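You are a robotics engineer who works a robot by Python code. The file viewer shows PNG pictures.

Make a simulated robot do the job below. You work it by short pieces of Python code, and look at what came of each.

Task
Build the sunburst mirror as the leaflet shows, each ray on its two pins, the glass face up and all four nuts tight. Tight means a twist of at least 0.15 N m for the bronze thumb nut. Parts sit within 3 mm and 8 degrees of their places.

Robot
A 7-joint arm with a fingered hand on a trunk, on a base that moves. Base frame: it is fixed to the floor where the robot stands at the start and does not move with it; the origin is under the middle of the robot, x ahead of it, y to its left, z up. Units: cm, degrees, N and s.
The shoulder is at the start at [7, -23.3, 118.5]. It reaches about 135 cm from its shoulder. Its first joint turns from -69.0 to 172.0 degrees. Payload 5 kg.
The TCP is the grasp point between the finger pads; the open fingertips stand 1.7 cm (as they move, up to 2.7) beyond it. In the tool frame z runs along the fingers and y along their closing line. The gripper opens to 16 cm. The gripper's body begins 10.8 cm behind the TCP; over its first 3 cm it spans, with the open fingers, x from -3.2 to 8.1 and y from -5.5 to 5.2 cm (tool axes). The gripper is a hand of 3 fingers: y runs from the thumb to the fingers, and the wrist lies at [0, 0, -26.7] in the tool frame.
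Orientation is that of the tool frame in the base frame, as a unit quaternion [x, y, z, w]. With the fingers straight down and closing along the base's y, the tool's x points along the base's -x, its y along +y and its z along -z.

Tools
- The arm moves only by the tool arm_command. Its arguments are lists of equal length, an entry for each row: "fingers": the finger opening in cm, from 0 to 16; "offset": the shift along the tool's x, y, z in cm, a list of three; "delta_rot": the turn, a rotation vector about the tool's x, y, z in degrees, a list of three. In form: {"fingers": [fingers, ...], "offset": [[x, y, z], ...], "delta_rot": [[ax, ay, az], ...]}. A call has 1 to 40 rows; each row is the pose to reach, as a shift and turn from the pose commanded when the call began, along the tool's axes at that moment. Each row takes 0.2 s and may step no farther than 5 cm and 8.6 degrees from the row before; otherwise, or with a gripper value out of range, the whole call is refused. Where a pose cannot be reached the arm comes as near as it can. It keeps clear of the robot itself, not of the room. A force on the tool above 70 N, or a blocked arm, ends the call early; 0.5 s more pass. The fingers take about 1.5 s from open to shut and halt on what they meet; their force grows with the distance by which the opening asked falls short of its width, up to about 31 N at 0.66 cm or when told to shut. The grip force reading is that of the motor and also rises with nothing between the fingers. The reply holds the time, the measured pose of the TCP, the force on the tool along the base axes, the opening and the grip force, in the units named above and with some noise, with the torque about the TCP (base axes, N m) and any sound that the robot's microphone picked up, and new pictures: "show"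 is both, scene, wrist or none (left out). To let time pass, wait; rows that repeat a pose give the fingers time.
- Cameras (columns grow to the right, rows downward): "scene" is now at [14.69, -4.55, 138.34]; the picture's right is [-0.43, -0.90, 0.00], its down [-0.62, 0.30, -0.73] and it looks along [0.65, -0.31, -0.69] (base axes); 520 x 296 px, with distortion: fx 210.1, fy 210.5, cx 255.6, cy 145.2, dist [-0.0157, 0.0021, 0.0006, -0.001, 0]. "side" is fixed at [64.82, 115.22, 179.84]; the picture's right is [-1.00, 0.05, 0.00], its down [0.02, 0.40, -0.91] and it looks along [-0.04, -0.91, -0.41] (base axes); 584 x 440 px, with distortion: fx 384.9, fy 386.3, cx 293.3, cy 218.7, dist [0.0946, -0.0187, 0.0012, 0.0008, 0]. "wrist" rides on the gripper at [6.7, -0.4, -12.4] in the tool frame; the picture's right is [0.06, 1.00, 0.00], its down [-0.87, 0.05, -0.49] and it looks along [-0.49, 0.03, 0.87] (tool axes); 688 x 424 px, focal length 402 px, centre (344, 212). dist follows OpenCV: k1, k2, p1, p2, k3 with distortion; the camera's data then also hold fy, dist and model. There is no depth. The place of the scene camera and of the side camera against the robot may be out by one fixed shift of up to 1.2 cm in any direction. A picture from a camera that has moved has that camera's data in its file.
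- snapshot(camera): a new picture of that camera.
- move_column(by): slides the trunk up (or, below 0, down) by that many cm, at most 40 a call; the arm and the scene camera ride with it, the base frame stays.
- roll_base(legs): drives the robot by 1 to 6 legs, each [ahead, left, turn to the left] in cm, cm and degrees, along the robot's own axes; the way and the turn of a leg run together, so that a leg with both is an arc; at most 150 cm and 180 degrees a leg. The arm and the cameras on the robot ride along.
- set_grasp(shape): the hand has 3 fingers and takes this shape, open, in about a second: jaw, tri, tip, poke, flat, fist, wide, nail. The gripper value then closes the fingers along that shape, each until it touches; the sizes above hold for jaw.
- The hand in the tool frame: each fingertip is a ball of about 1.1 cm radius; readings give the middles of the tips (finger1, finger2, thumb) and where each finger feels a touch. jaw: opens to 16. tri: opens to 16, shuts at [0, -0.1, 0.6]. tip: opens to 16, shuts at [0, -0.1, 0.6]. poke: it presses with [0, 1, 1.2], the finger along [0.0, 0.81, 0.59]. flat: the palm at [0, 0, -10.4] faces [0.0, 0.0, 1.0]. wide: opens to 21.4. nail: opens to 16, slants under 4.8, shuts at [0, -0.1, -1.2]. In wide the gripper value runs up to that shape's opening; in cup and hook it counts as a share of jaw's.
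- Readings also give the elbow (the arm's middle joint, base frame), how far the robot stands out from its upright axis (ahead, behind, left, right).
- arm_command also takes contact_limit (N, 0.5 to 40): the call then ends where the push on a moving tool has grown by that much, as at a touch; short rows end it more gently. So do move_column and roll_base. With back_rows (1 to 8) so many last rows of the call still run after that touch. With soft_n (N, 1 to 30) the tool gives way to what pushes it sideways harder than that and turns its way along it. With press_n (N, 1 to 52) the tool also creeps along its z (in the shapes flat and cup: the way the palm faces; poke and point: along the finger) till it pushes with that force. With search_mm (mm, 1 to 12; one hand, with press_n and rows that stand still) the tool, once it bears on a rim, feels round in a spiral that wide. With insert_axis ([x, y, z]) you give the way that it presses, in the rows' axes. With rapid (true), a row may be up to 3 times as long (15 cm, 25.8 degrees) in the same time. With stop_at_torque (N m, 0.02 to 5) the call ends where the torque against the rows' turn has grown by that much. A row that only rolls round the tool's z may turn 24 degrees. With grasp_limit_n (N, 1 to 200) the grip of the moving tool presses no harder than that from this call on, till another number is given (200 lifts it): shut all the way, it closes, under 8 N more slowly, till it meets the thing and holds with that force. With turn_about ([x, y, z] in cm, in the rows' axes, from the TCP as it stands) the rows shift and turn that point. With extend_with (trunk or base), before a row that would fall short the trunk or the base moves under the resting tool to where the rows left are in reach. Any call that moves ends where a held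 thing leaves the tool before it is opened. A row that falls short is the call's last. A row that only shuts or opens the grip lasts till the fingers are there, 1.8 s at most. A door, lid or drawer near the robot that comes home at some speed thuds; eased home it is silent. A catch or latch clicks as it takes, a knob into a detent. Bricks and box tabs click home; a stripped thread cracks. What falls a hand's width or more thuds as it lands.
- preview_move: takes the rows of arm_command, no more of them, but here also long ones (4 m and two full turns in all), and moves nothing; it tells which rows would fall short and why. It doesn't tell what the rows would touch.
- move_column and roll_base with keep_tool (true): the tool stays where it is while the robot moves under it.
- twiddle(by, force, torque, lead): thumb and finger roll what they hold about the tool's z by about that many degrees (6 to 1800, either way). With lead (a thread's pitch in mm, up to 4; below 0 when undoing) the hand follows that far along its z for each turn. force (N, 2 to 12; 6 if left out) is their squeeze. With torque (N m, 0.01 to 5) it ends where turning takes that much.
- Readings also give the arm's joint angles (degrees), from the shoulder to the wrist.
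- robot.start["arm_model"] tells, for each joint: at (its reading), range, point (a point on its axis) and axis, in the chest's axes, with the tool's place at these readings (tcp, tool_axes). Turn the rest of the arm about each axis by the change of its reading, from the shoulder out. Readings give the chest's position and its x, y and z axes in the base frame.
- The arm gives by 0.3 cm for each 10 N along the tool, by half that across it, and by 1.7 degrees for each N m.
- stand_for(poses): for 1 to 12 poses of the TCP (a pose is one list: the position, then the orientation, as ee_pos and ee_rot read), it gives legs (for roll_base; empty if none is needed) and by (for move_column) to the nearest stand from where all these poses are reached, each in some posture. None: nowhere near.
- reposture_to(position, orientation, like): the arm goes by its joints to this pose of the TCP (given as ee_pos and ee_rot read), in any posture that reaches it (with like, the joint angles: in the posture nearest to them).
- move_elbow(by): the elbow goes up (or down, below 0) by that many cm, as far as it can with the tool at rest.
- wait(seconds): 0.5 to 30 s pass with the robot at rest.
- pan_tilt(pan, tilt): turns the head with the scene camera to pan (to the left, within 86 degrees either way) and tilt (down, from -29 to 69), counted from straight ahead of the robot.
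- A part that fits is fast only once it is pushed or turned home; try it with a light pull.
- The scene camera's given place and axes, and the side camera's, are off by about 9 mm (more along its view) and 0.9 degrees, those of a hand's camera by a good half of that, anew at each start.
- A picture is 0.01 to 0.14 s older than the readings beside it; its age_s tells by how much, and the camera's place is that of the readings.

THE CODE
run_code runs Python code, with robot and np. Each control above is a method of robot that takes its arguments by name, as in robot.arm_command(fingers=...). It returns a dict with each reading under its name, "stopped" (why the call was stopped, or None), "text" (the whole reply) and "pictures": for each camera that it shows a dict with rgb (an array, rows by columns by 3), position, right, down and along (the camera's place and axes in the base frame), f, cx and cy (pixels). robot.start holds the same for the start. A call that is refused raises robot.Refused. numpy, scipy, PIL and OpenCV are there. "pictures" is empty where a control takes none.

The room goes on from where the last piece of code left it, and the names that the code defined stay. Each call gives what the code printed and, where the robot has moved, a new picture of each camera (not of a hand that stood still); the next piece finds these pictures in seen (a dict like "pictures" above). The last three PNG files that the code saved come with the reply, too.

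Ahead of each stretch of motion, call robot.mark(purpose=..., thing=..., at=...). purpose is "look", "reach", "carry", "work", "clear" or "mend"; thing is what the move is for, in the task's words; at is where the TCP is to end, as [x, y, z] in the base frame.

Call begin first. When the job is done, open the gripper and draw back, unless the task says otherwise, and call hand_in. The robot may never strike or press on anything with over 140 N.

Request:
begin()

```text
The code runs in /workdir/runs/start0.
t: 0.0
ee_pos: [62.61, 17.44, 114.71]
ee_rot: [0.0, 1.0, 0.0, -0.001]
ft_force: [0.4, -0.8, 0.6]
wrist_torque: [0.01, 0.04, -0.01]
opening: 15.99
grasp_force: 0.1
shape: jaw
fingertips: [[1.48, 9.0, 0.71], [-1.45, 8.97, 0.68], [-0.03, -9.19, 0.56]]
joint angles: [125.8, 5.5, -94.8, 97.8, -83.7, 34.9, 92.7]
elbow: [53.1, -24.88, 151.06]
trunk travel left (down, up): [-57.5, 36.5]
robot x, y, heading: [-0.24, -0.13, -0.0]
stands out: [68.0, 28.0, 28.0, 32.5]
chest position: [0.47, -0.17, 118.45]
chest axes: [[1.0, 0.0, -0.0043], [0.0, 1.0, 0.0013], [0.0043, -0.0013, 1.0]]
head pan, tilt: [-25.6, 43.2]
at 0 s; pictures: scene, wrist, side
```

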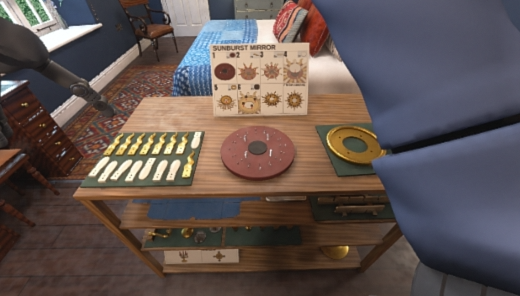

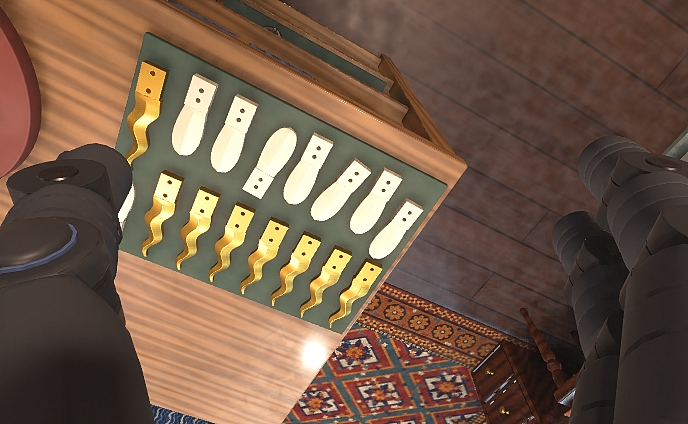

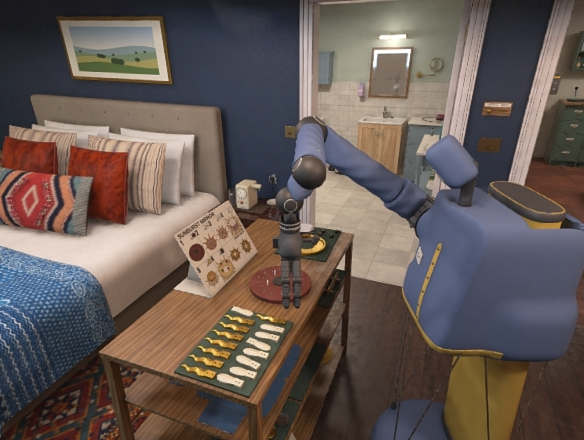

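```python
from PIL import Image
import cv2, json
S=robot.start
print(S.keys())
for k,v in S.items():
    if k not in('pictures','text'): print(k,v)
for c,p in S['pictures'].items():
    print(c,{k:(v if k!='rgb' else v.shape) for k,v in p.items()})
def up(img,box,s,name):
    x0,y0,x1,y1=box
    im=Image.fromarray(np.asarray(img)[y0:y1,x0:x1]).resize((int((x1-x0)*s),int((y1-y0)*s)),Image.LANCZOS); im.save(name); return im
up(S['pictures']['scene']['rgb'],(200,35,325,125),9,'a.png')
up(S['pictures']['side']['rgb'],(150,190,360,410),5,'b.png')
up(S['pictures']['scene']['rgb'],(70,100,400,200),4,'c.png')
```

```text
dict_keys(['stopped', 'text', 't', 'ee_pos', 'ee_rot', 'ft_force', 'wrist_torque', 'opening', 'grasp_force', 'shape', 'fingertips', 'joint angles', 'elbow', 'trunk travel left (down, up)', 'robot x, y, heading', 'stands out', 'chest position', 'chest axes', 'head pan, tilt', 'pictures', 'arm_model'])
stopped None
t 0.0
ee_pos [62.61, 17.44, 114.71]
ee_rot [0.0, 1.0, 0.0, -0.001]
ft_force [0.4, -0.8, 0.6]
wrist_torque [0.01, 0.04, -0.01]
opening 15.99
grasp_force 0.1
shape jaw
fingertips [[1.48, 9.0, 0.71], [-1.45, 8.97, 0.68], [-0.03, -9.19, 0.56]]
joint angles [125.8, 5.5, -94.8, 97.8, -83.7, 34.9, 92.7]
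elbow [53.1, -24.88, 151.06]
trunk travel left (down, up) [-57.5, 36.5]
robot x, y, heading [-0.24, -0.13, -0.0]
stands out [68.0, 28.0, 28.0, 32.5]
chest position [0.47, -0.17, 118.45]
chest axes [[1.0, 0.0, -0.0043], [0.0, 1.0, 0.0013], [0.0043, -0.0013, 1.0]]
head pan, tilt [-25.6, 43.2]
arm_model {'at': [125.76, 5.54, -94.81, 97.83, -83.68, 34.88, 92.72], 'range': [[-66.0, 170.0], [-23.0, 147.0], [-147.0, 147.0], [2.0, 144.0], [-84.0, 84.0], [-115.0, 115.0], [-172.0, 172.0]], 'point': [[6.49, -14.37, 0.1], [6.49, -23.16, 0.11], [20.05, -24.78, 9.97], [52.18, -24.81, 32.94], [55.94, 17.58, 31.2], [61.38, 17.82, 23.52], [61.43, 17.81, 18.02]], 'axis': [[0.0, -1.0, 0.0013], [0.5879, -0.0011, -0.8089], [0.8051, -0.0958, 0.5853], [-0.5793, 0.0846, 0.8107], [0.815, 0.0403, 0.5781], [-0.0476, 0.9989, -0.0025], [0.0077, -0.0021, -1.0]], 'slides': [False, False, False, False, False, False, False], 'tcp': [61.59, 17.76, -3.16], 'tool_axes': [[-1.0, -0.0001, -0.0077], [-0.0001, 1.0, -0.0021], [0.0077, -0.0021, -1.0]]}
scene {'position': array([ 14.69,  -4.55, 138.34]), 'right': array([-4.328e-01, -9.015e-01,  7.000e-04]), 'down': array([-0.6206,  0.2975, -0.7255]), 'along': array([ 0.6538, -0.3145, -0.6882]), 'f': 210.1, 'cx': 255.6, 'cy': 145.2, 'fy': 210.5, 'dist': array([-0.0157,  0.0021,  0.0006, -0.001 ,  0.    ]), 'model': 'radial', 'age_s': 0.048, 'rgb': (296, 520, 3)}
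wrist {'position': array([ 55.98,  17.05, 127.25]), 'right': array([-0.0638,  0.998 ,  0.0011]), 'down': array([0.8694, 0.0551, 0.491 ]), 'along': array([ 0.49  ,  0.0324, -0.8712]), 'f': 401.5, 'cx': 344.0, 'cy': 212.0, 'age_s': 0.032, 'rgb': (424, 688, 3)}
side {'position': array([ 64.82, 115.22, 179.84]), 'right': array([-0.9989,  0.0459,  0.    ]), 'down': array([ 0.0186,  0.4047, -0.9142]), 'along': array([-0.0419, -0.9133, -0.4052]), 'f': 384.9, 'cx': 293.3, 'cy': 218.7, 'fy': 386.3, 'dist': array([ 0.0946, -0.0187,  0.0012,  0.0008,  0.    ]), 'model': 'radial', 'age_s': 0.111, 'rgb': (440, 584, 3)}
at 0 s; pictures: a.png, b.png, c.png
```

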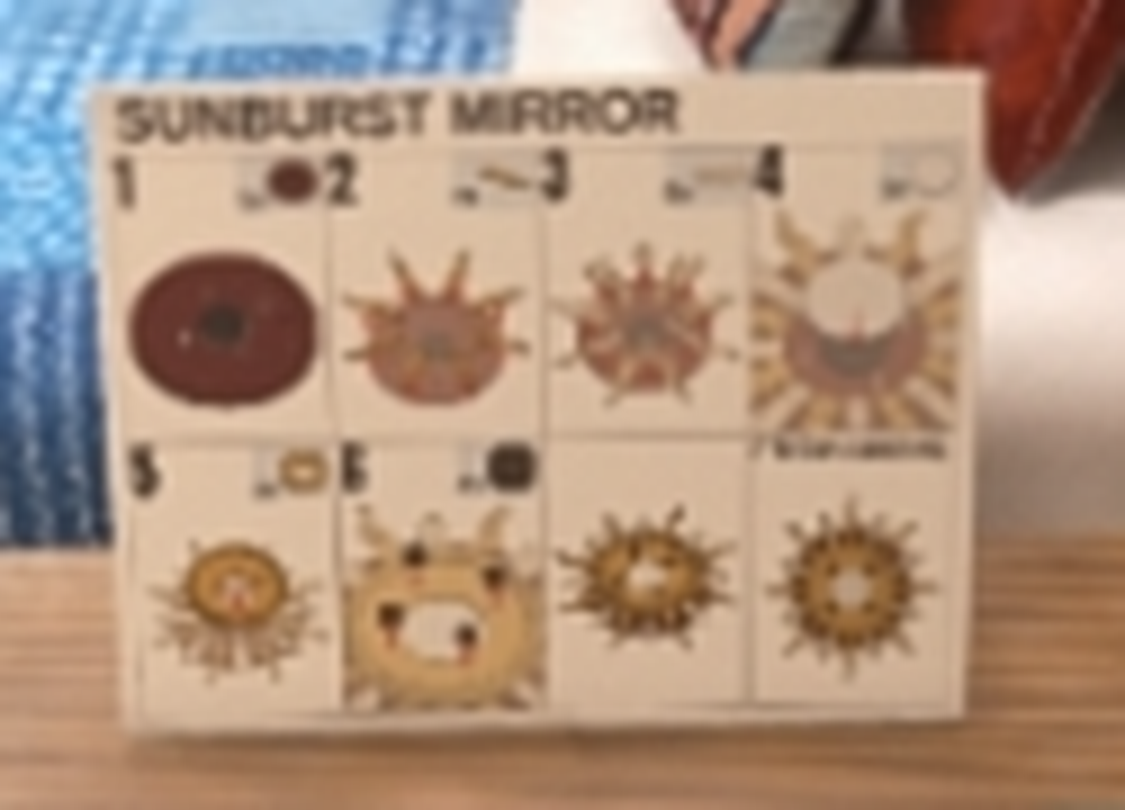

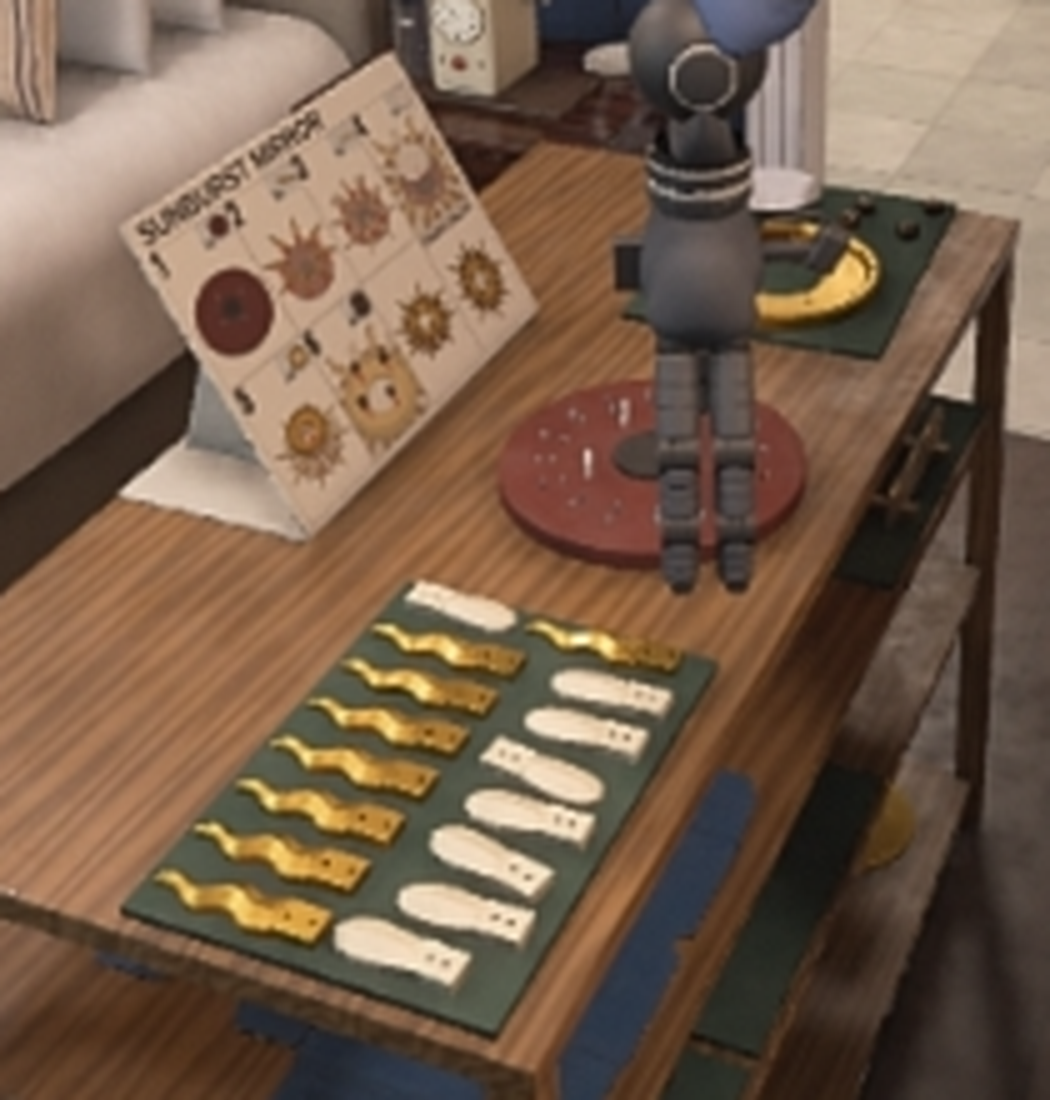

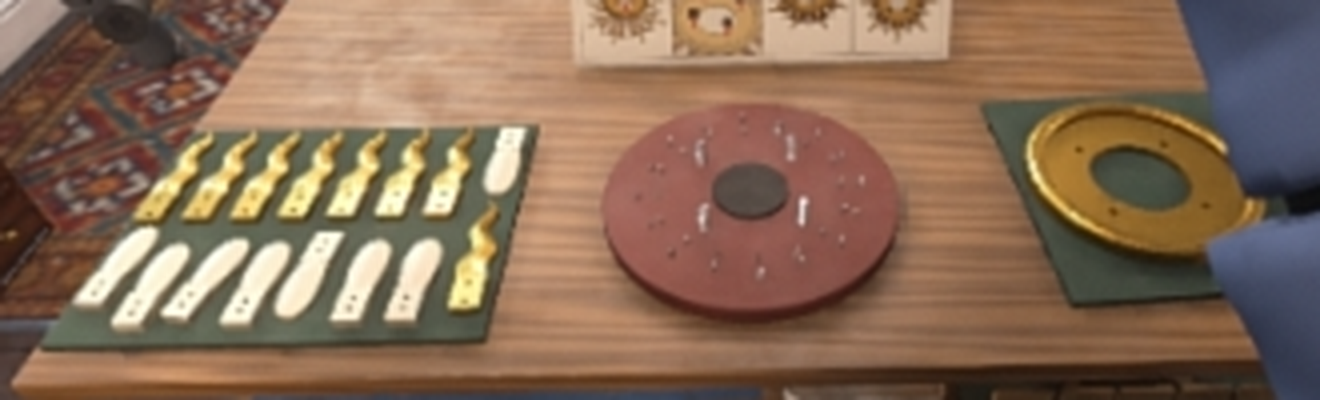

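```python
from scipy.spatial.transform import Rotation as Rot
np.set_printoptions(precision=3,suppress=True,linewidth=160)
def Kd(p):
    K=np.array([[p['f'],0,p['cx']],[0,p.get('fy',p['f']),p['cy']],[0,0,1.]]); d=np.array(p.get('dist',np.zeros(5)),float); return K,d
def Rc(p): return np.array([p['right'],p['down'],p['along']],float)
def proj(p,X):
    X=np.atleast_2d(np.array(X,float)); K,d=Kd(p)
    Y=(X-p['position'])@Rc(p).T
    return cv2.projectPoints(Y.reshape(-1,1,3),np.zeros(3),np.zeros(3),K,d)[0].reshape(-1,2)
def rays(p,uv):
    uv=np.atleast_2d(np.array(uv,float)); K,d=Kd(p)
    n=cv2.undistortPoints(uv.reshape(-1,1,2),K,d).reshape(-1,2)
    v=np.c_[n,np.ones(len(n))]@Rc(p); return v/np.linalg.norm(v,axis=1)[:,None]
def onz(p,uv,z):
    v=rays(p,uv); t=(z-p['position'][2])/v[:,2]; return p['position']+v*t[:,None]
def tri(obs):
    A=np.zeros((3,3));b=np.zeros(3)
    for p,uv in obs:
        v=rays(p,uv)[0]; M=np.eye(3)-np.outer(v,v); A+=M; b+=M@p['position']
    X=np.linalg.solve(A,b); return X,[proj(p,X)[0]-uv for p,uv in obs]
def avgshot(cam,n=6):
    ims=[]
    for i in range(n):
        r=robot.snapshot(camera=cam); p=r['pictures'][cam]; ims.append(p['rgb'].astype(float))
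    p=dict(p); p['rgb']=np.clip(np.mean(ims,0),0,255).round().astype(np.uint8); return p
sc0=avgshot('scene');sd0=avgshot('side');w0=avgshot('wrist')
up(sc0['rgb'],(200,35,325,125),9,'a.png')
up(sd0['rgb'],(165,195,270,305),10,'b.png')
up(w0['rgb'],(0,0,688,424),2,'c.png')
```

```text
at 0 s; pictures: a.png, b.png, c.png
```

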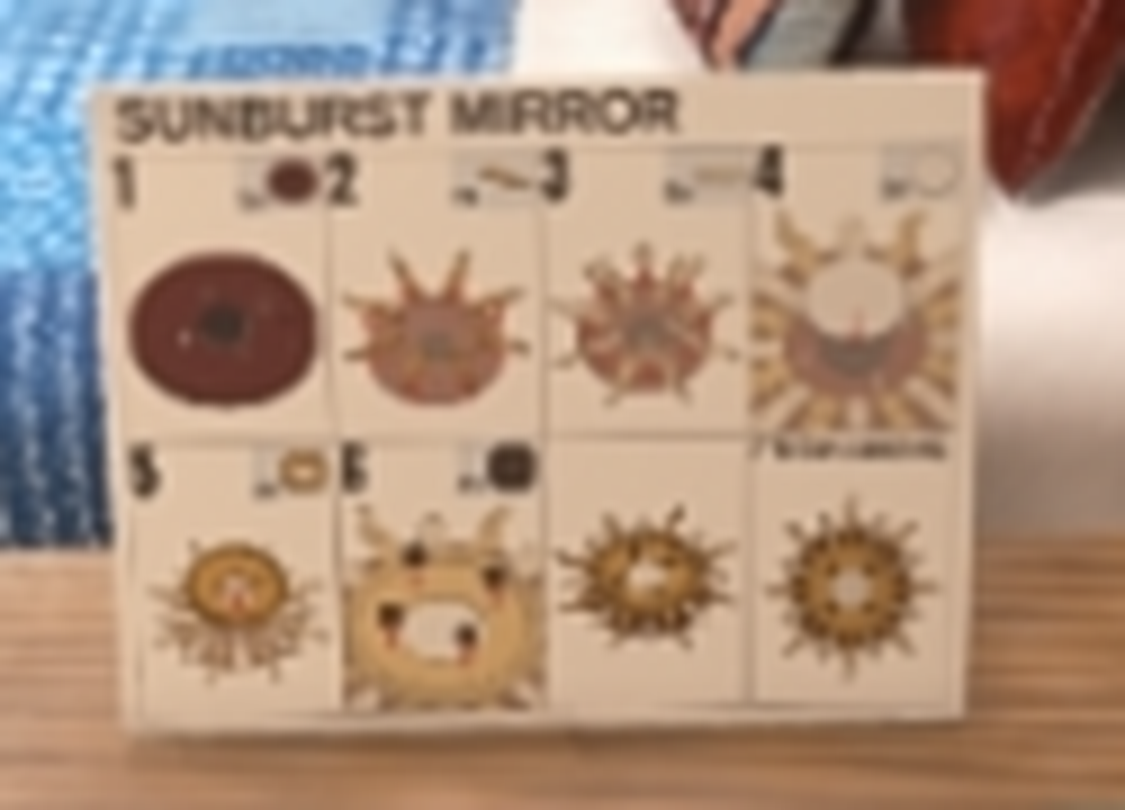

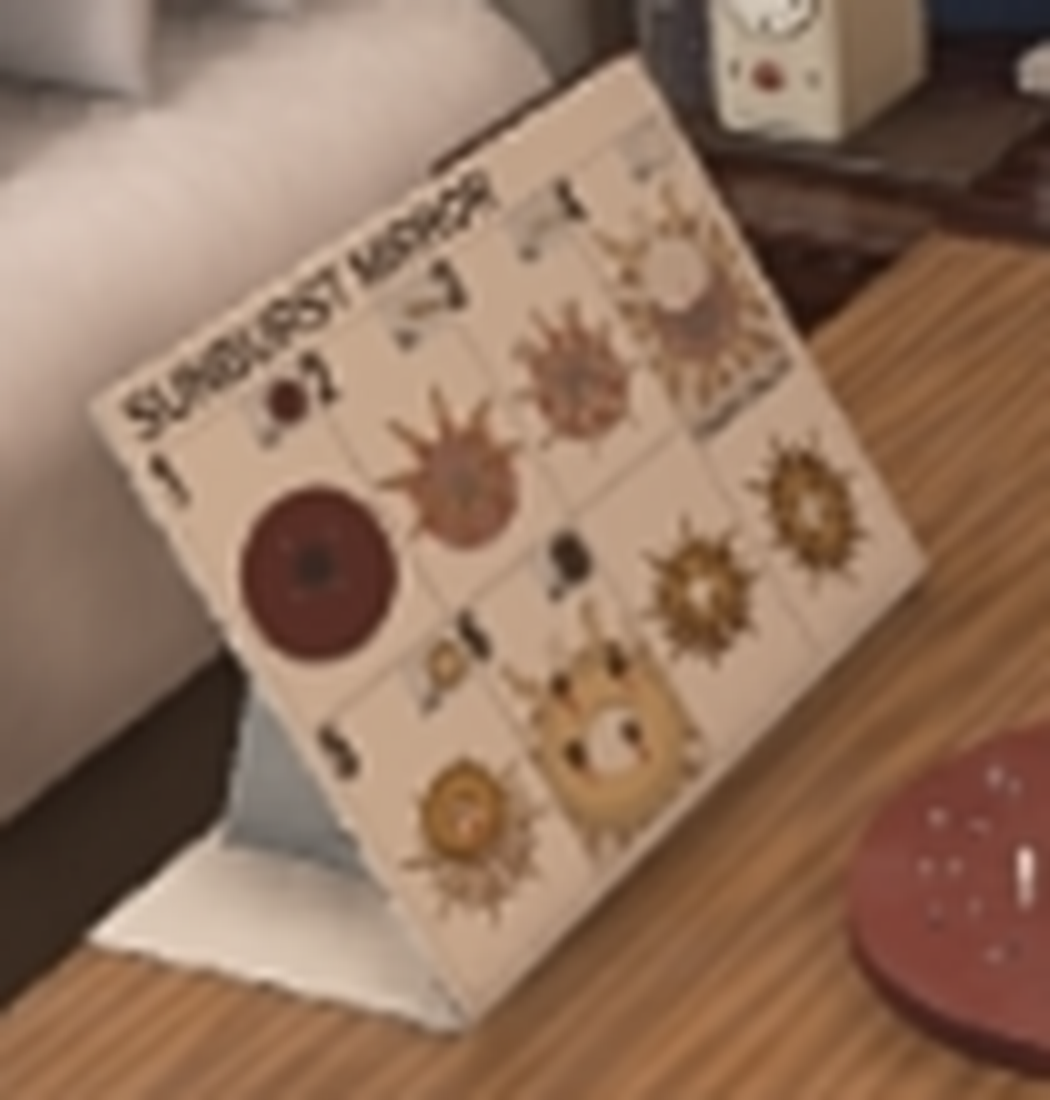

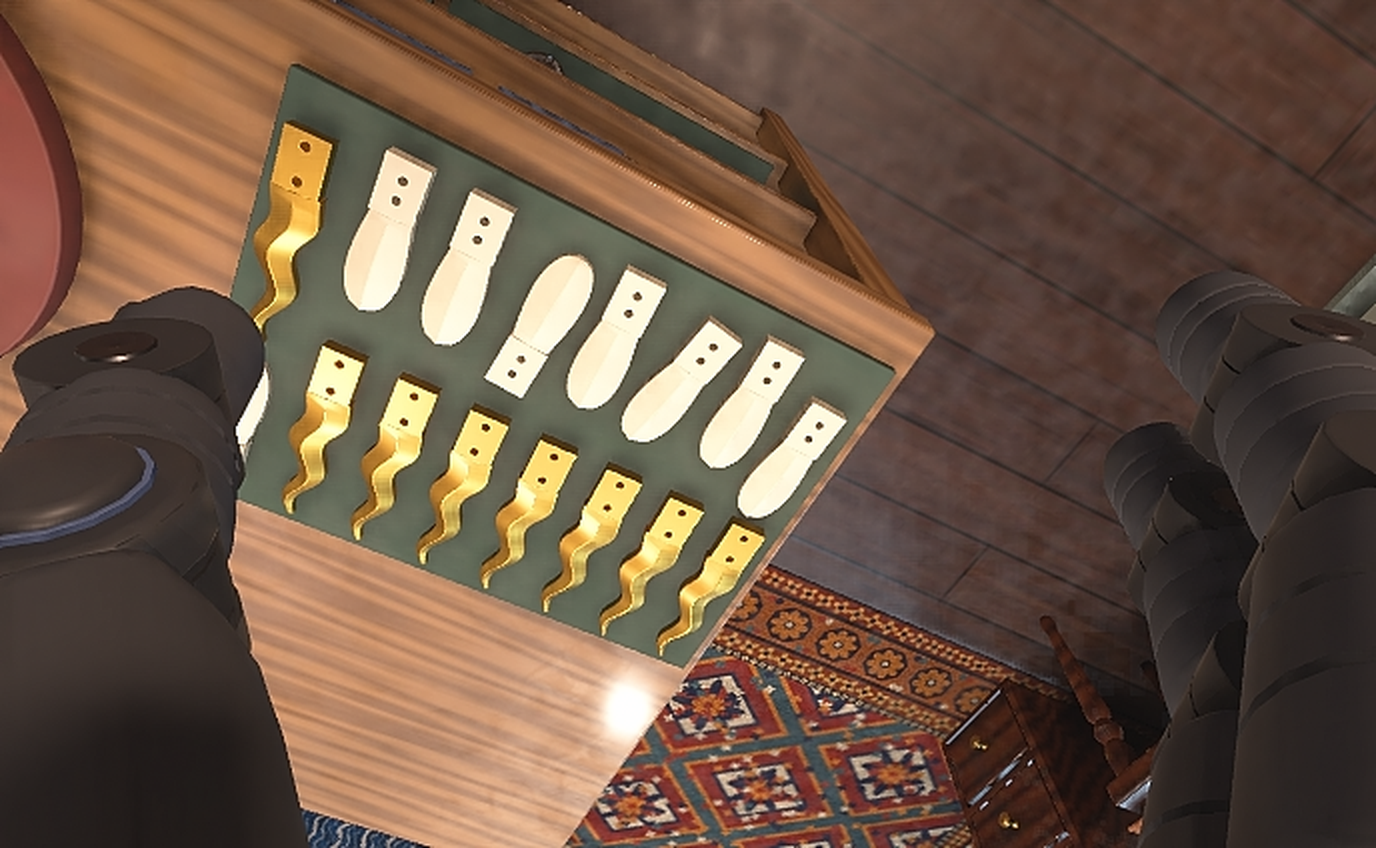

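```python
def U(uv,s,o): return (np.array(uv,float))/s+np.array(o)-0.5
obs={'NR':[(w0,U((292,65),2,(0,0))),(sc0,U((486,340),4,(70,100))),(sd0,U((717,662),5,(150,190)))],
'NL':[(w0,U((895,371),2,(0,0))),(sc0,U((43,347),4,(70,100))),(sd0,U((497,1032),5,(150,190)))],
'FL':[(w0,U((683,667),2,(0,0))),(sd0,U((122,910),5,(150,190)))],
'FR':[(sc0,U((538,126),4,(70,100))),(sd0,U((412,580),5,(150,190)))],
'leafBL':[(sc0,U((128,735),9,(200,35))),(sd0,U((470,1025),10,(165,195)))],
'leafBR':[(sc0,U((965,718),9,(200,35))),(sd0,U((930,565),10,(165,195)))],
'leafTL':[(sc0,U((88,85),9,(200,35))),(sd0,U((88,405),10,(165,195)))],
'leafTR':[(sc0,U((985,70),9,(200,35))),(sd0,U((635,52),10,(165,195)))],
}
for k,o in obs.items():
    X,e=tri(o); print(k,X,np.round(e,1).tolist())
    if len(o)==3:
        for a,b in((0,1),(0,2),(1,2)): print('    ',a,b,tri([o[a],o[b]])[0])
up(sc0['rgb'],(215,118,305,188),12,'a.png')
up(sd0['rgb'],(240,215,360,310),9,'b.png')
up(sc0['rgb'],(305,110,400,190),10,'c.png')
```

```text
NR [60.108 -3.097 83.736] [[-10.2, -13.1], [-1.4, -2.0], [-1.5, 2.3]]
     0 1 [61.477 -3.373 81.037]
     0 2 [60.248 -0.698 86.936]
     1 2 [59.273 -3.504 84.109]
NL [74.522 29.396 84.231] [[-8.2, -10.0], [-4.0, -2.1], [-1.4, 1.4]]
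     0 1 [78.24  31.675 79.229]
     0 2 [74.44  30.149 85.922]
     1 2 [74.031 28.506 83.56 ]
FL [98.346 19.555 86.062] [[1.2, -2.5], [-0.7, -0.9]]
FR [ 83.401 -14.445  84.167] [[0.3, -1.3], [0.7, 1.1]]
leafBL [ 92.578 -21.359  83.57 ] [[0.3, -1.4], [0.7, 1.4]]
leafBR [ 74.963 -59.089  84.25 ] [[0.4, -1.3], [0.4, 1.1]]
leafTL [106.717 -27.516 109.489] [[0.4, -2.0], [0.4, 1.9]]
leafTR [ 89.018 -65.305 109.988] [[0.7, -1.7], [0.1, 1.4]]
at 0 s; pictures: a.png, b.png, c.png
```

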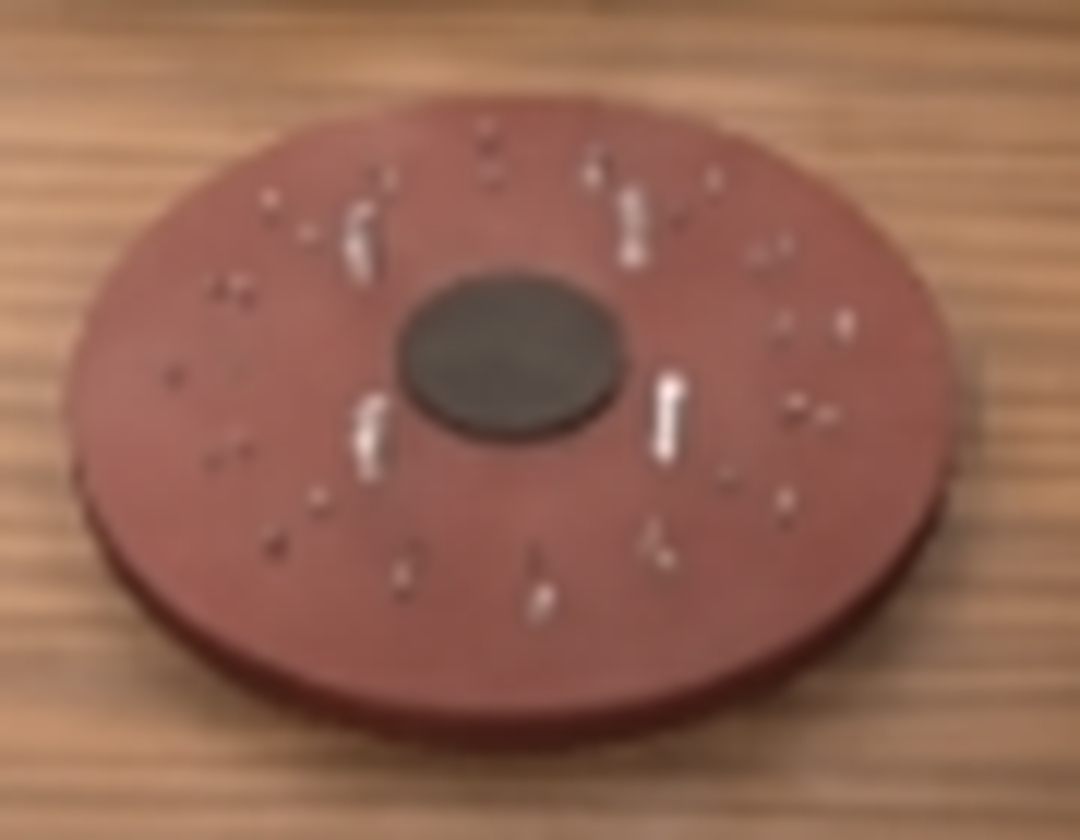

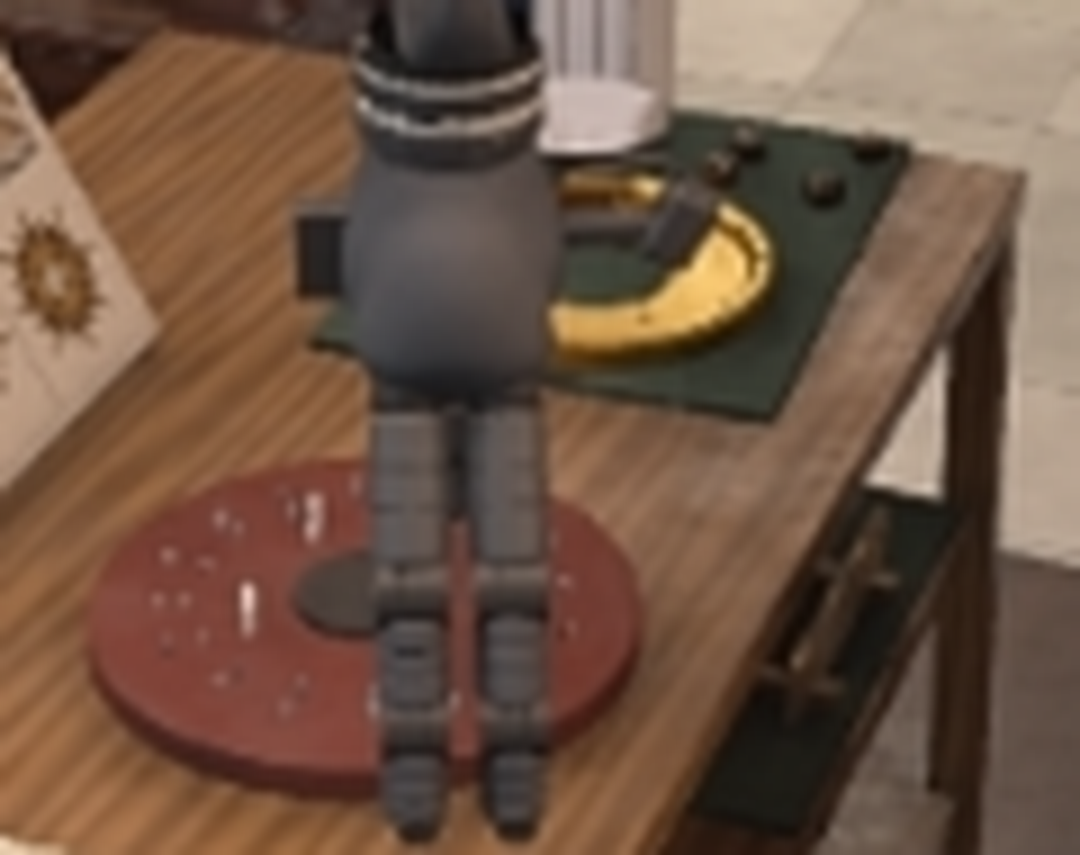

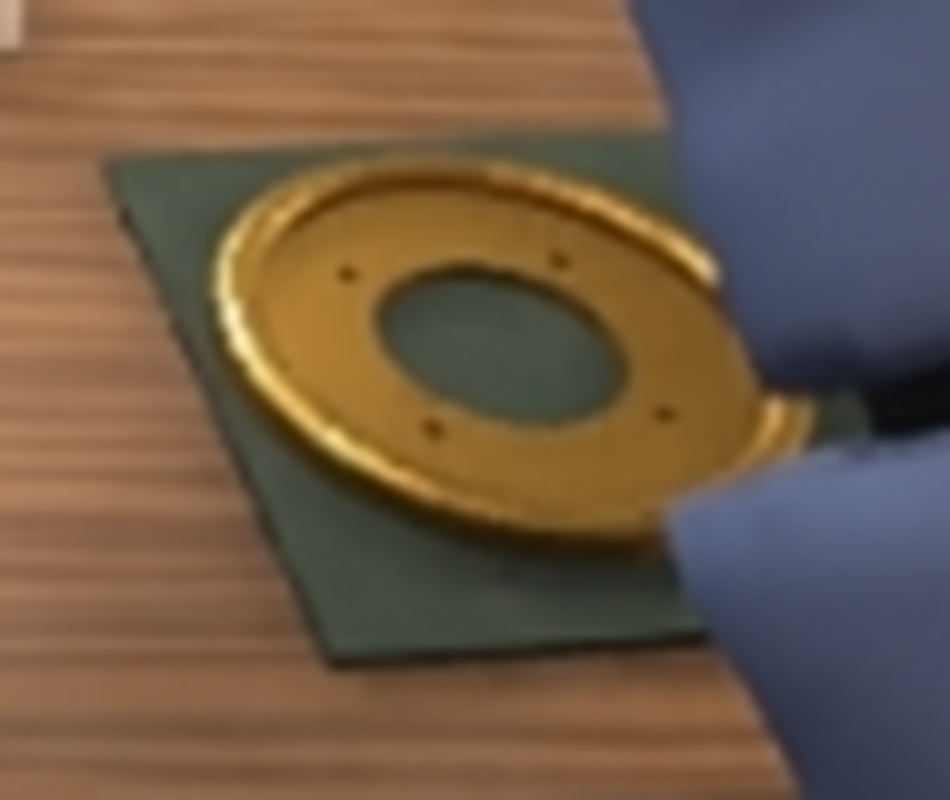

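```python
def ortho(p,c,size,z,ppc,ang=0,interp=cv2.INTER_CUBIC):
    # picture up = direction ang (deg from base x), right = ang-90
    a=np.radians(ang); u=np.array([np.cos(a),np.sin(a),0]); r=np.array([np.sin(a),-np.cos(a),0])
    W,H=int(size[0]*ppc),int(size[1]*ppc)
    jj,ii=np.meshgrid(np.arange(W),np.arange(H))
    X=np.array([c[0],c[1],z])+((jj-W/2)/ppc)[...,None]*r+((H/2-ii)/ppc)[...,None]*u
    Y=(X-p['position'])@Rc(p).T; K,d=Kd(p)
    x=Y[...,0]/Y[...,2];y=Y[...,1]/Y[...,2];r2=x*x+y*y;k=1+d[0]*r2+d[1]*r2*r2
    xd=x*k+2*d[2]*x*y+d[3]*(r2+2*x*x); yd=y*k+d[2]*(r2+2*y*y)+2*d[3]*x*y
    mx=(K[0,0]*xd+K[0,2]).astype(np.float32);my=(K[1,1]*yd+K[1,2]).astype(np.float32)
    mx[Y[...,2]<=0]=-10
    return cv2.remap(p['rgb'],mx,my,interp)
def save(im,n): Image.fromarray(im).save(n)
save(ortho(sc0,(66,-33),(140,60),84.2,10,-25),'a.png')
save(ortho(sd0,(66,-33),(140,60),84.2,10,-25),'b.png')
save(ortho(w0,(80,8),(44,34),84.6,28,-25),'c.png')
print('base centre',tri([(sc0,U((512,355),12,(215,118))),(sd0,U((372,592),9,(240,215)))]))
for uv in [(62,400),(960,400),(512,95),(512,718)]: print(onz(sc0,U(uv,12,(215,118)),86))
for uv in [(745,140),(720,168),(872,148),(825,188),(590,115)]: print(onz(sd0,U(uv,9,(240,215)),85))
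print(onz(sc0,U((500,345),10,(305,110)),84.8))
```

```text
base centre (array([ 63.486, -28.726,  86.28 ]), [array([ 0.215, -1.06 ]), array([0.458, 0.749])])
[[ 67.288 -15.819  86.   ]]
[[ 55.895 -39.589  86.   ]]
[[ 74.537 -34.03   86.   ]]
[[ 51.102 -22.619  86.   ]]
[[ 39.248 -81.896  85.   ]]
[[ 41.263 -77.963  85.   ]]
[[ 31.404 -80.387  85.   ]]
[[ 35.122 -74.903  85.   ]]
[[ 48.775 -86.034  85.   ]]
[[ 50.146 -62.715  84.8  ]]
at 0 s; pictures: a.png, b.png, c.png
```

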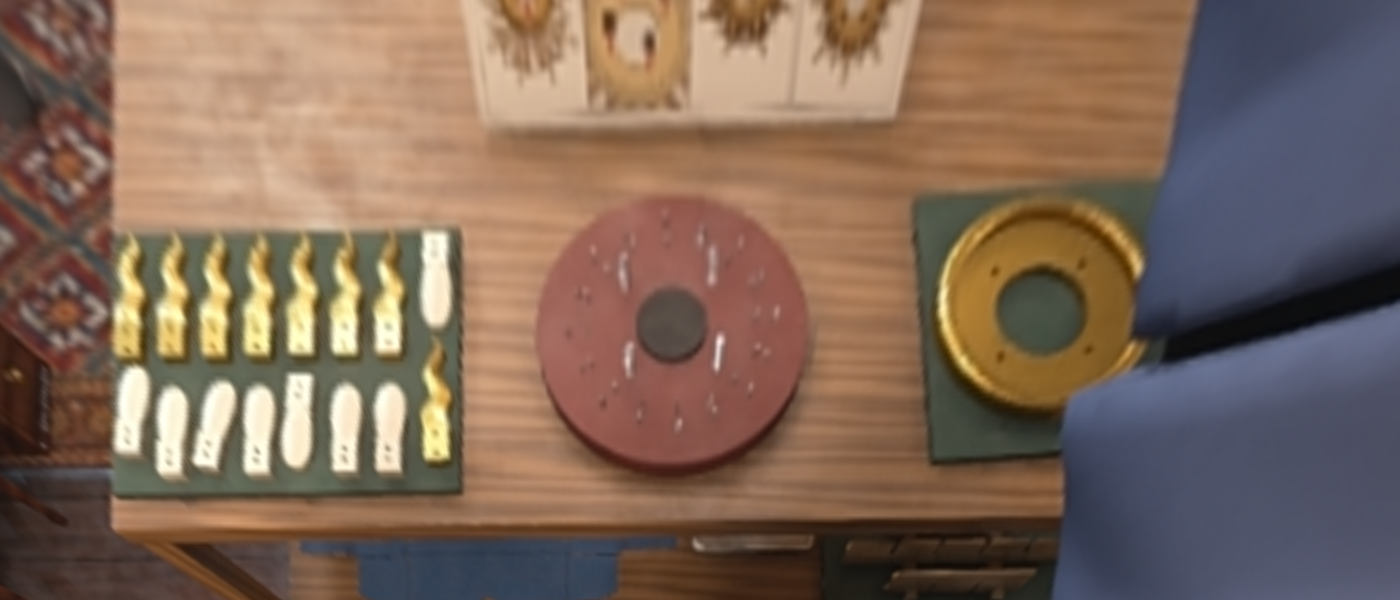

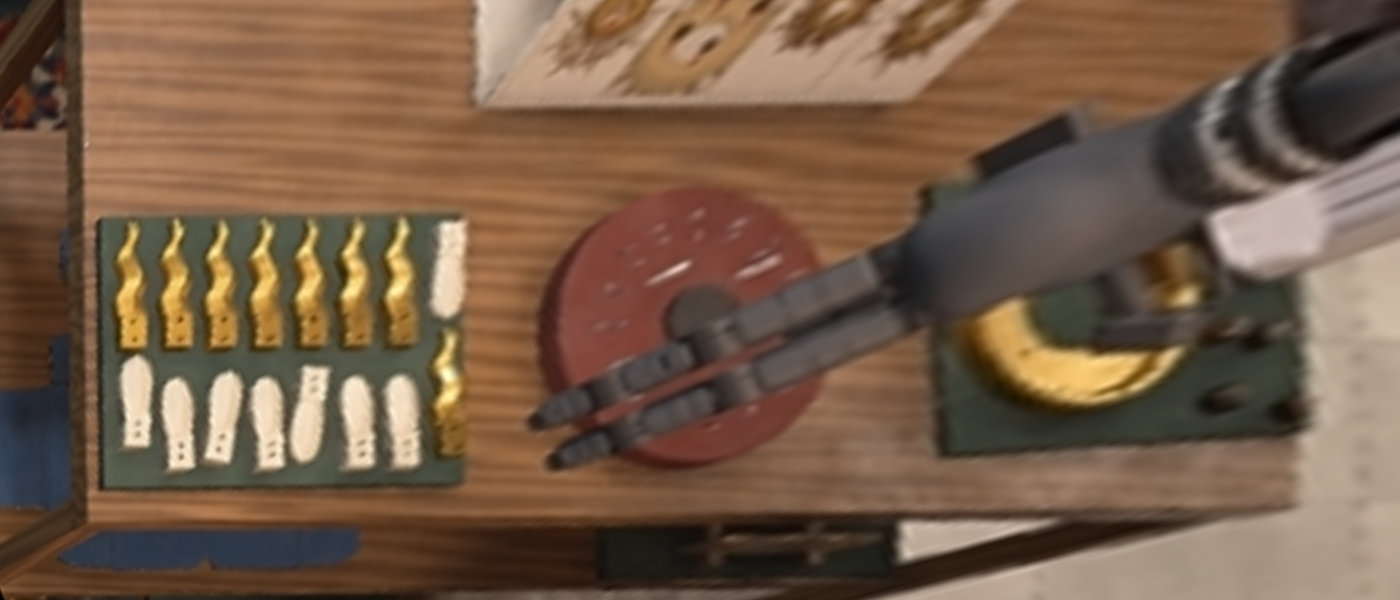

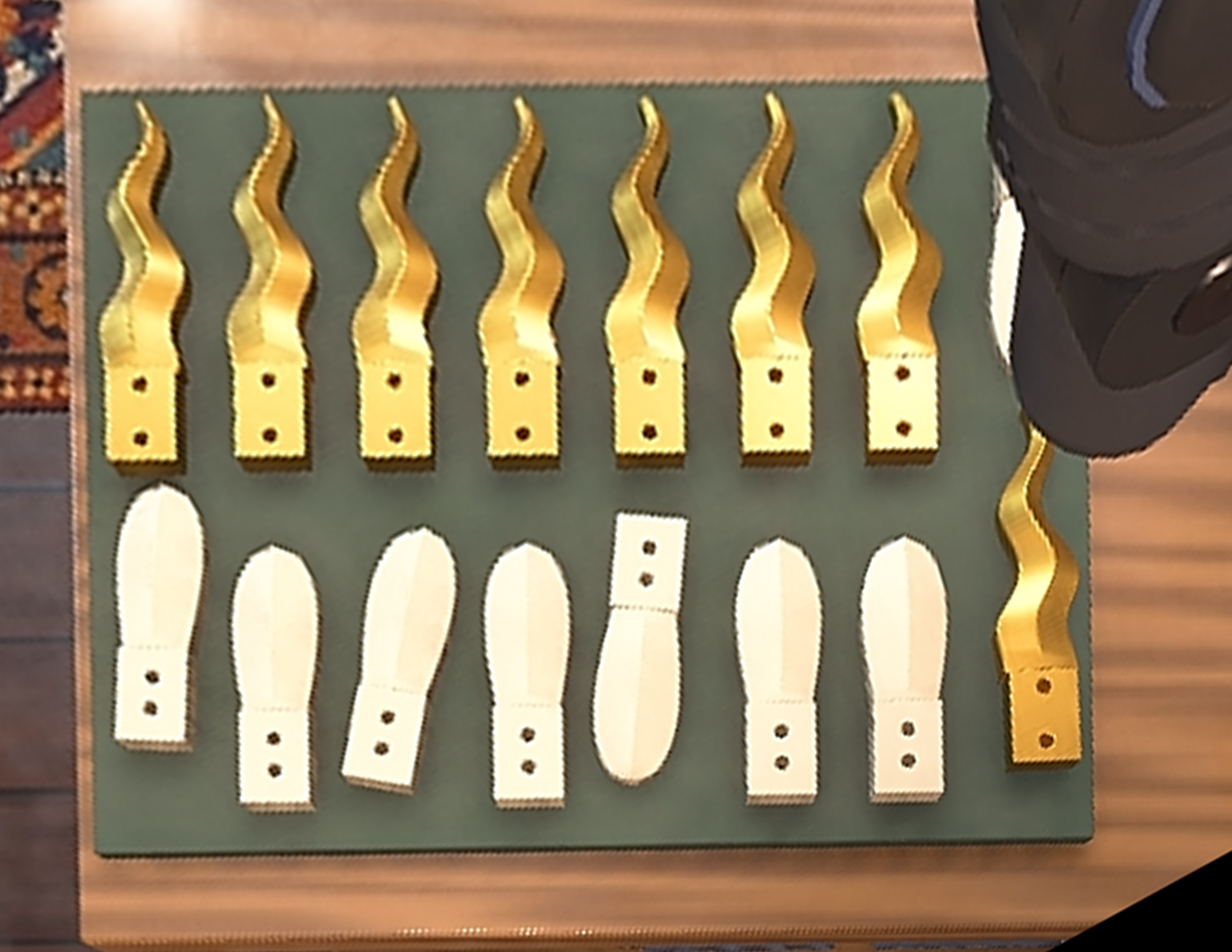

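```python
from scipy.spatial.transform import Slerp
from scipy.optimize import least_squares
AM=S['arm_model']
def fk(q):
    T=np.eye(4)
    for i in range(7):
        a=np.array(AM['axis'][i]);a/=np.linalg.norm(a);p=np.array(AM['point'][i])
        R=Rot.from_rotvec(a*np.radians(q[i]-AM['at'][i])).as_matrix()
        M=np.eye(4);M[:3,:3]=R;M[:3,3]=p-R@p;T=T@M
    E=np.eye(4);E[:3,:3]=np.array(AM['tool_axes']).T;E[:3,3]=AM['tcp'];return T@E
def RY(yaw,tilt=0):
    # tool down; yaw = heading of the camera's view (tool -x); tilt>0 swings the fingers toward that heading
    return Rot.from_euler('z',yaw,degrees=True)*Rot.from_euler('y',180-tilt,degrees=True)
class ST: pass
st=ST(); st.p=np.array(S['ee_pos']); st.R=Rot.from_quat(S['ee_rot']); st.f=16.; st.yaw=0.; st.last=S
LOG=[]
def rows_for(P,Rs,F):
    off=[list(map(float,st.R.inv().apply(p-st.p))) for p in P]
    dr=[list(map(float,np.degrees((st.R.inv()*R).as_rotvec()))) for R in Rs]
    return dict(fingers=[float(f) for f in F],offset=off,delta_rot=dr)
def short(r):
    print('t',r['t'],'pos',r['ee_pos'],'ypr',np.round(ypr(r),2),'F',r['ft_force'],'T',r['wrist_torque'],'open',r['opening'],'gf',r['grasp_force'],'stop',r['stopped'])
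    print('   q',r['joint angles'],'elbow',r['elbow'],'chest',r['chest position'])
def ypr(r):
    R=Rot.from_quat(r['ee_rot']); x=R.apply([-1,0,0]); z=R.apply([0,0,1]); return np.array([np.degrees(np.arctan2(x[1],x[0])),np.degrees(z[0]),np.degrees(z[1])])
r=robot.snapshot(camera='wrist'); print(r.keys()); print(r['text'])
A=np.array([robot.snapshot(camera='wrist')['pictures']['wrist']['position'] for i in range(6)]);print(A)
for pos,yaw,tilt in [((62,-28,108),-25,0),((70,-32,112),-25,25)]:
    rr=rows_for([np.array(pos)],[RY(yaw,tilt)],[16]); print(robot.preview_move(**rr)['text'])
```

```text
dict_keys(['stopped', 'text', 'taken', 'pictures'])
taken
[[ 55.98  17.05 127.25]
 [ 55.98  17.05 127.25]
 [ 55.98  17.05 127.25]
 [ 55.98  17.05 127.25]
 [ 55.98  17.05 127.25]
 [ 55.98  17.05 127.25]]
every row is in reach
fingertips at the last pose, as now bent (base frame): [[64.3, -19.1, 107.5], [67.0, -20.4, 107.5], [58.0, -36.2, 107.6]]
every row is in reach
fingertips at the last pose, as now bent (base frame): [[72.7, -23.3, 110.9], [75.2, -24.4, 112.2], [66.2, -40.3, 111.7]]
at 0 s; pictures: scene, wrist, side
```

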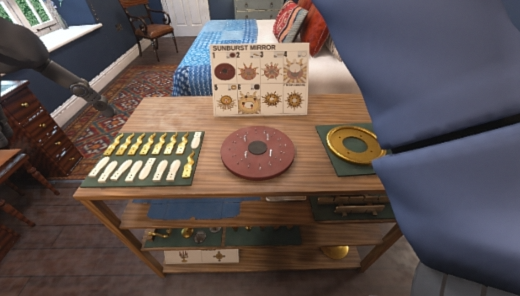

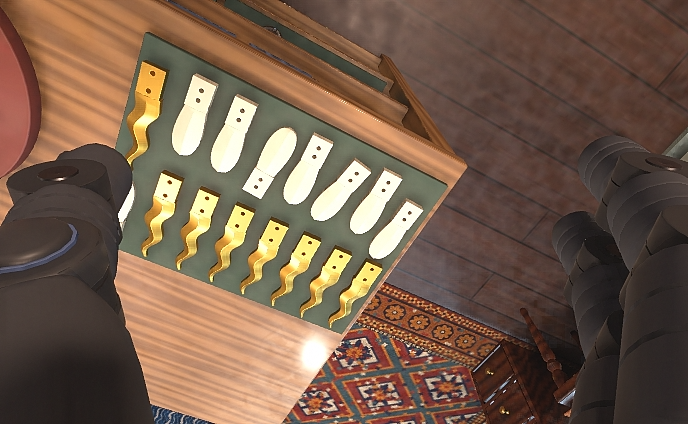

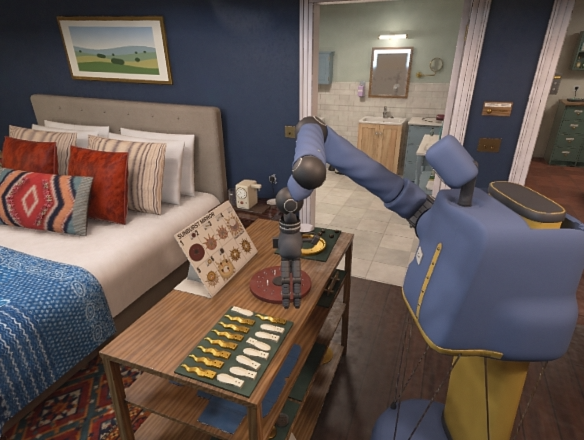

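```python
from scipy.interpolate import PchipInterpolator
st.tilt=0.
def plan(wps,vmax=4.2,wmax=8.0,acc=1.6,blend=2.5,vend=0.0):
    """wps: list of (x,y,z,yaw,tilt,fingers). Rounded polyline, eased."""
    W=np.array([[*st.p,st.yaw,st.tilt,st.f]]+[list(w) for w in wps],float)
    def cost(d): return np.maximum.reduce([np.linalg.norm(d[...,:3],axis=-1),np.hypot(d[...,3],d[...,4])*vmax/wmax,np.abs(d[...,5])*vmax/2.2*0.9])
    L=cost(np.diff(W,axis=0)); keep=np.r_[True,L>1e-6]; W=W[keep]; 
    if len(W)==1: return W.copy()
    L=cost(np.diff(W,axis=0))
    pts=[W[0]]
    for i in range(1,len(W)-1):
        b0=min(blend,L[i-1]*0.5)/L[i-1]; b1=min(blend,L[i]*0.5)/L[i]
        b0=min(0.5,max(b0,0)); b1=min(0.5,b1)
        A=W[i]+(W[i-1]-W[i])*b0; B=W[i]+(W[i+1]-W[i])*b1
        for t in np.linspace(0,1,12): pts.append((1-t)**2*A+2*t*(1-t)*W[i]+t*t*B)
    pts.append(W[-1]); pts=np.array(pts)
    s=np.r_[0,np.cumsum(cost(np.diff(pts,axis=0))+1e-9)]; Lt=s[-1]
    ta=vmax/acc
    if Lt<vmax*ta: ta=np.sqrt(Lt/acc); v=acc*ta; T=2*ta
    else: v=vmax; T=Lt/v+ta
    n=max(1,int(np.ceil(T))); tt=np.arange(1,n+1)*T/n
    ss=np.where(tt<ta,0.5*acc*tt**2,np.where(tt>T-ta,Lt-0.5*acc*(T-tt)**2,v*(tt-ta/2)))
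    return np.stack([np.interp(ss,s,pts[:,k]) for k in range(6)],1)
st.dR=Rot.identity()
def Rof(w): return RY(w[3],w[4])
def send(Wr,show='wrist',quiet=False,**kw):
    Wr=np.array(Wr,float); r=None
    for i in range(0,len(Wr),40):
        w=Wr[i:i+40]; Rs=[Rof(x) for x in w]
        a=rows_for([x[:3] for x in w],Rs,w[:,5])
        lastc=i+40>=len(Wr)
        if show and lastc: a['show']=show
        r=robot.arm_command(**a,**kw)
        st.last=r; st.f=w[-1,5]
        if r['stopped'] or 'press_n' in kw or 'soft_n' in kw:
            st.p=np.array(r['ee_pos']); st.R=Rot.from_quat(r['ee_rot'])
            y=ypr(r)[0]; st.yaw=y+360*np.round((w[-1,3]-y)/360); st.tilt=w[-1,4]
            if not r['stopped']: st.R=Rs[-1]; st.yaw=w[-1,3]
            else: break
        else:
            st.p=w[-1,:3].copy(); st.R=Rs[-1]; st.yaw=w[-1,3]; st.tilt=w[-1,4]
    LOG.append(r)
    if not quiet: short(r)
    return r
def go(wps,show='wrist',quiet=False,kw={},**k): return send(plan(wps,**k),show=show,quiet=quiet,**kw)
VIEWS={}
def keep(name,r=None,n=4):
    r=r or st.last; p=avgshot('wrist',n); p['ee_pos']=np.array(r['ee_pos']); p['ee_rot']=np.array(r['ee_rot']); p['r']={k:v for k,v in r.items() if k!='pictures'}; p['cmd']=(st.p.copy(),st.R)
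    VIEWS[name]=p; return p
w0['ee_pos']=np.array(S['ee_pos']);w0['ee_rot']=np.array(S['ee_rot']);VIEWS['start']=w0
robot.mark(purpose='look',thing='leaflet',at=[70.4,-33.7,113])
r=robot.set_grasp(shape='nail'); print(r['text'])
r=go([(70.4,-33.7,113,-25,25,16)])
p=keep('leaflet')
Image.fromarray(p['rgb'][::-1,::-1]).resize((688*2,424*2),Image.LANCZOS).save('a.png')
```

```text
t: 0.9
ee_pos: [62.63, 17.42, 114.7]
ee_rot: [0.0, 1.0, 0.001, -0.001]
ft_force: [1.0, -0.1, 0.0]
wrist_torque: [0.05, -0.01, -0.03]
opening: 15.99
grasp_force: 0.0
shape: nail
fingertips: [[1.48, 9.0, 0.71], [-1.45, 8.97, 0.68], [-0.03, -9.19, 0.56]]
joint angles: [125.7, 5.6, -94.8, 97.8, -83.7, 34.9, 92.7]
elbow: [52.96, -25.25, 151.06]
trunk travel left (down, up): [-57.5, 36.5]
robot x, y, heading: [-0.24, -0.13, -0.0]
stands out: [68.1, 28.0, 28.0, 32.5]
chest position: [0.48, -0.17, 118.45]
chest axes: [[1.0, 0.0, -0.0043], [0.0, 1.0, 0.0014], [0.0043, -0.0014, 1.0]]
head pan, tilt: [-25.6, 43.2]
t 4.4 pos [70.34, -33.94, 113.09] ypr [-25.03  21.95 -10.5 ] F [0.9, 0.6, -0.8] T [-0.05, -0.05, 0.0] open 16.0 gf 0.2 stop None
   q [149.0, 44.5, -130.9, 123.2, -75.2, 9.8, 93.4] elbow [30.71, -60.52, 153.16] chest [0.41, -0.55, 118.37]
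at 4 s; pictures: scene, wrist, side, a.png
```

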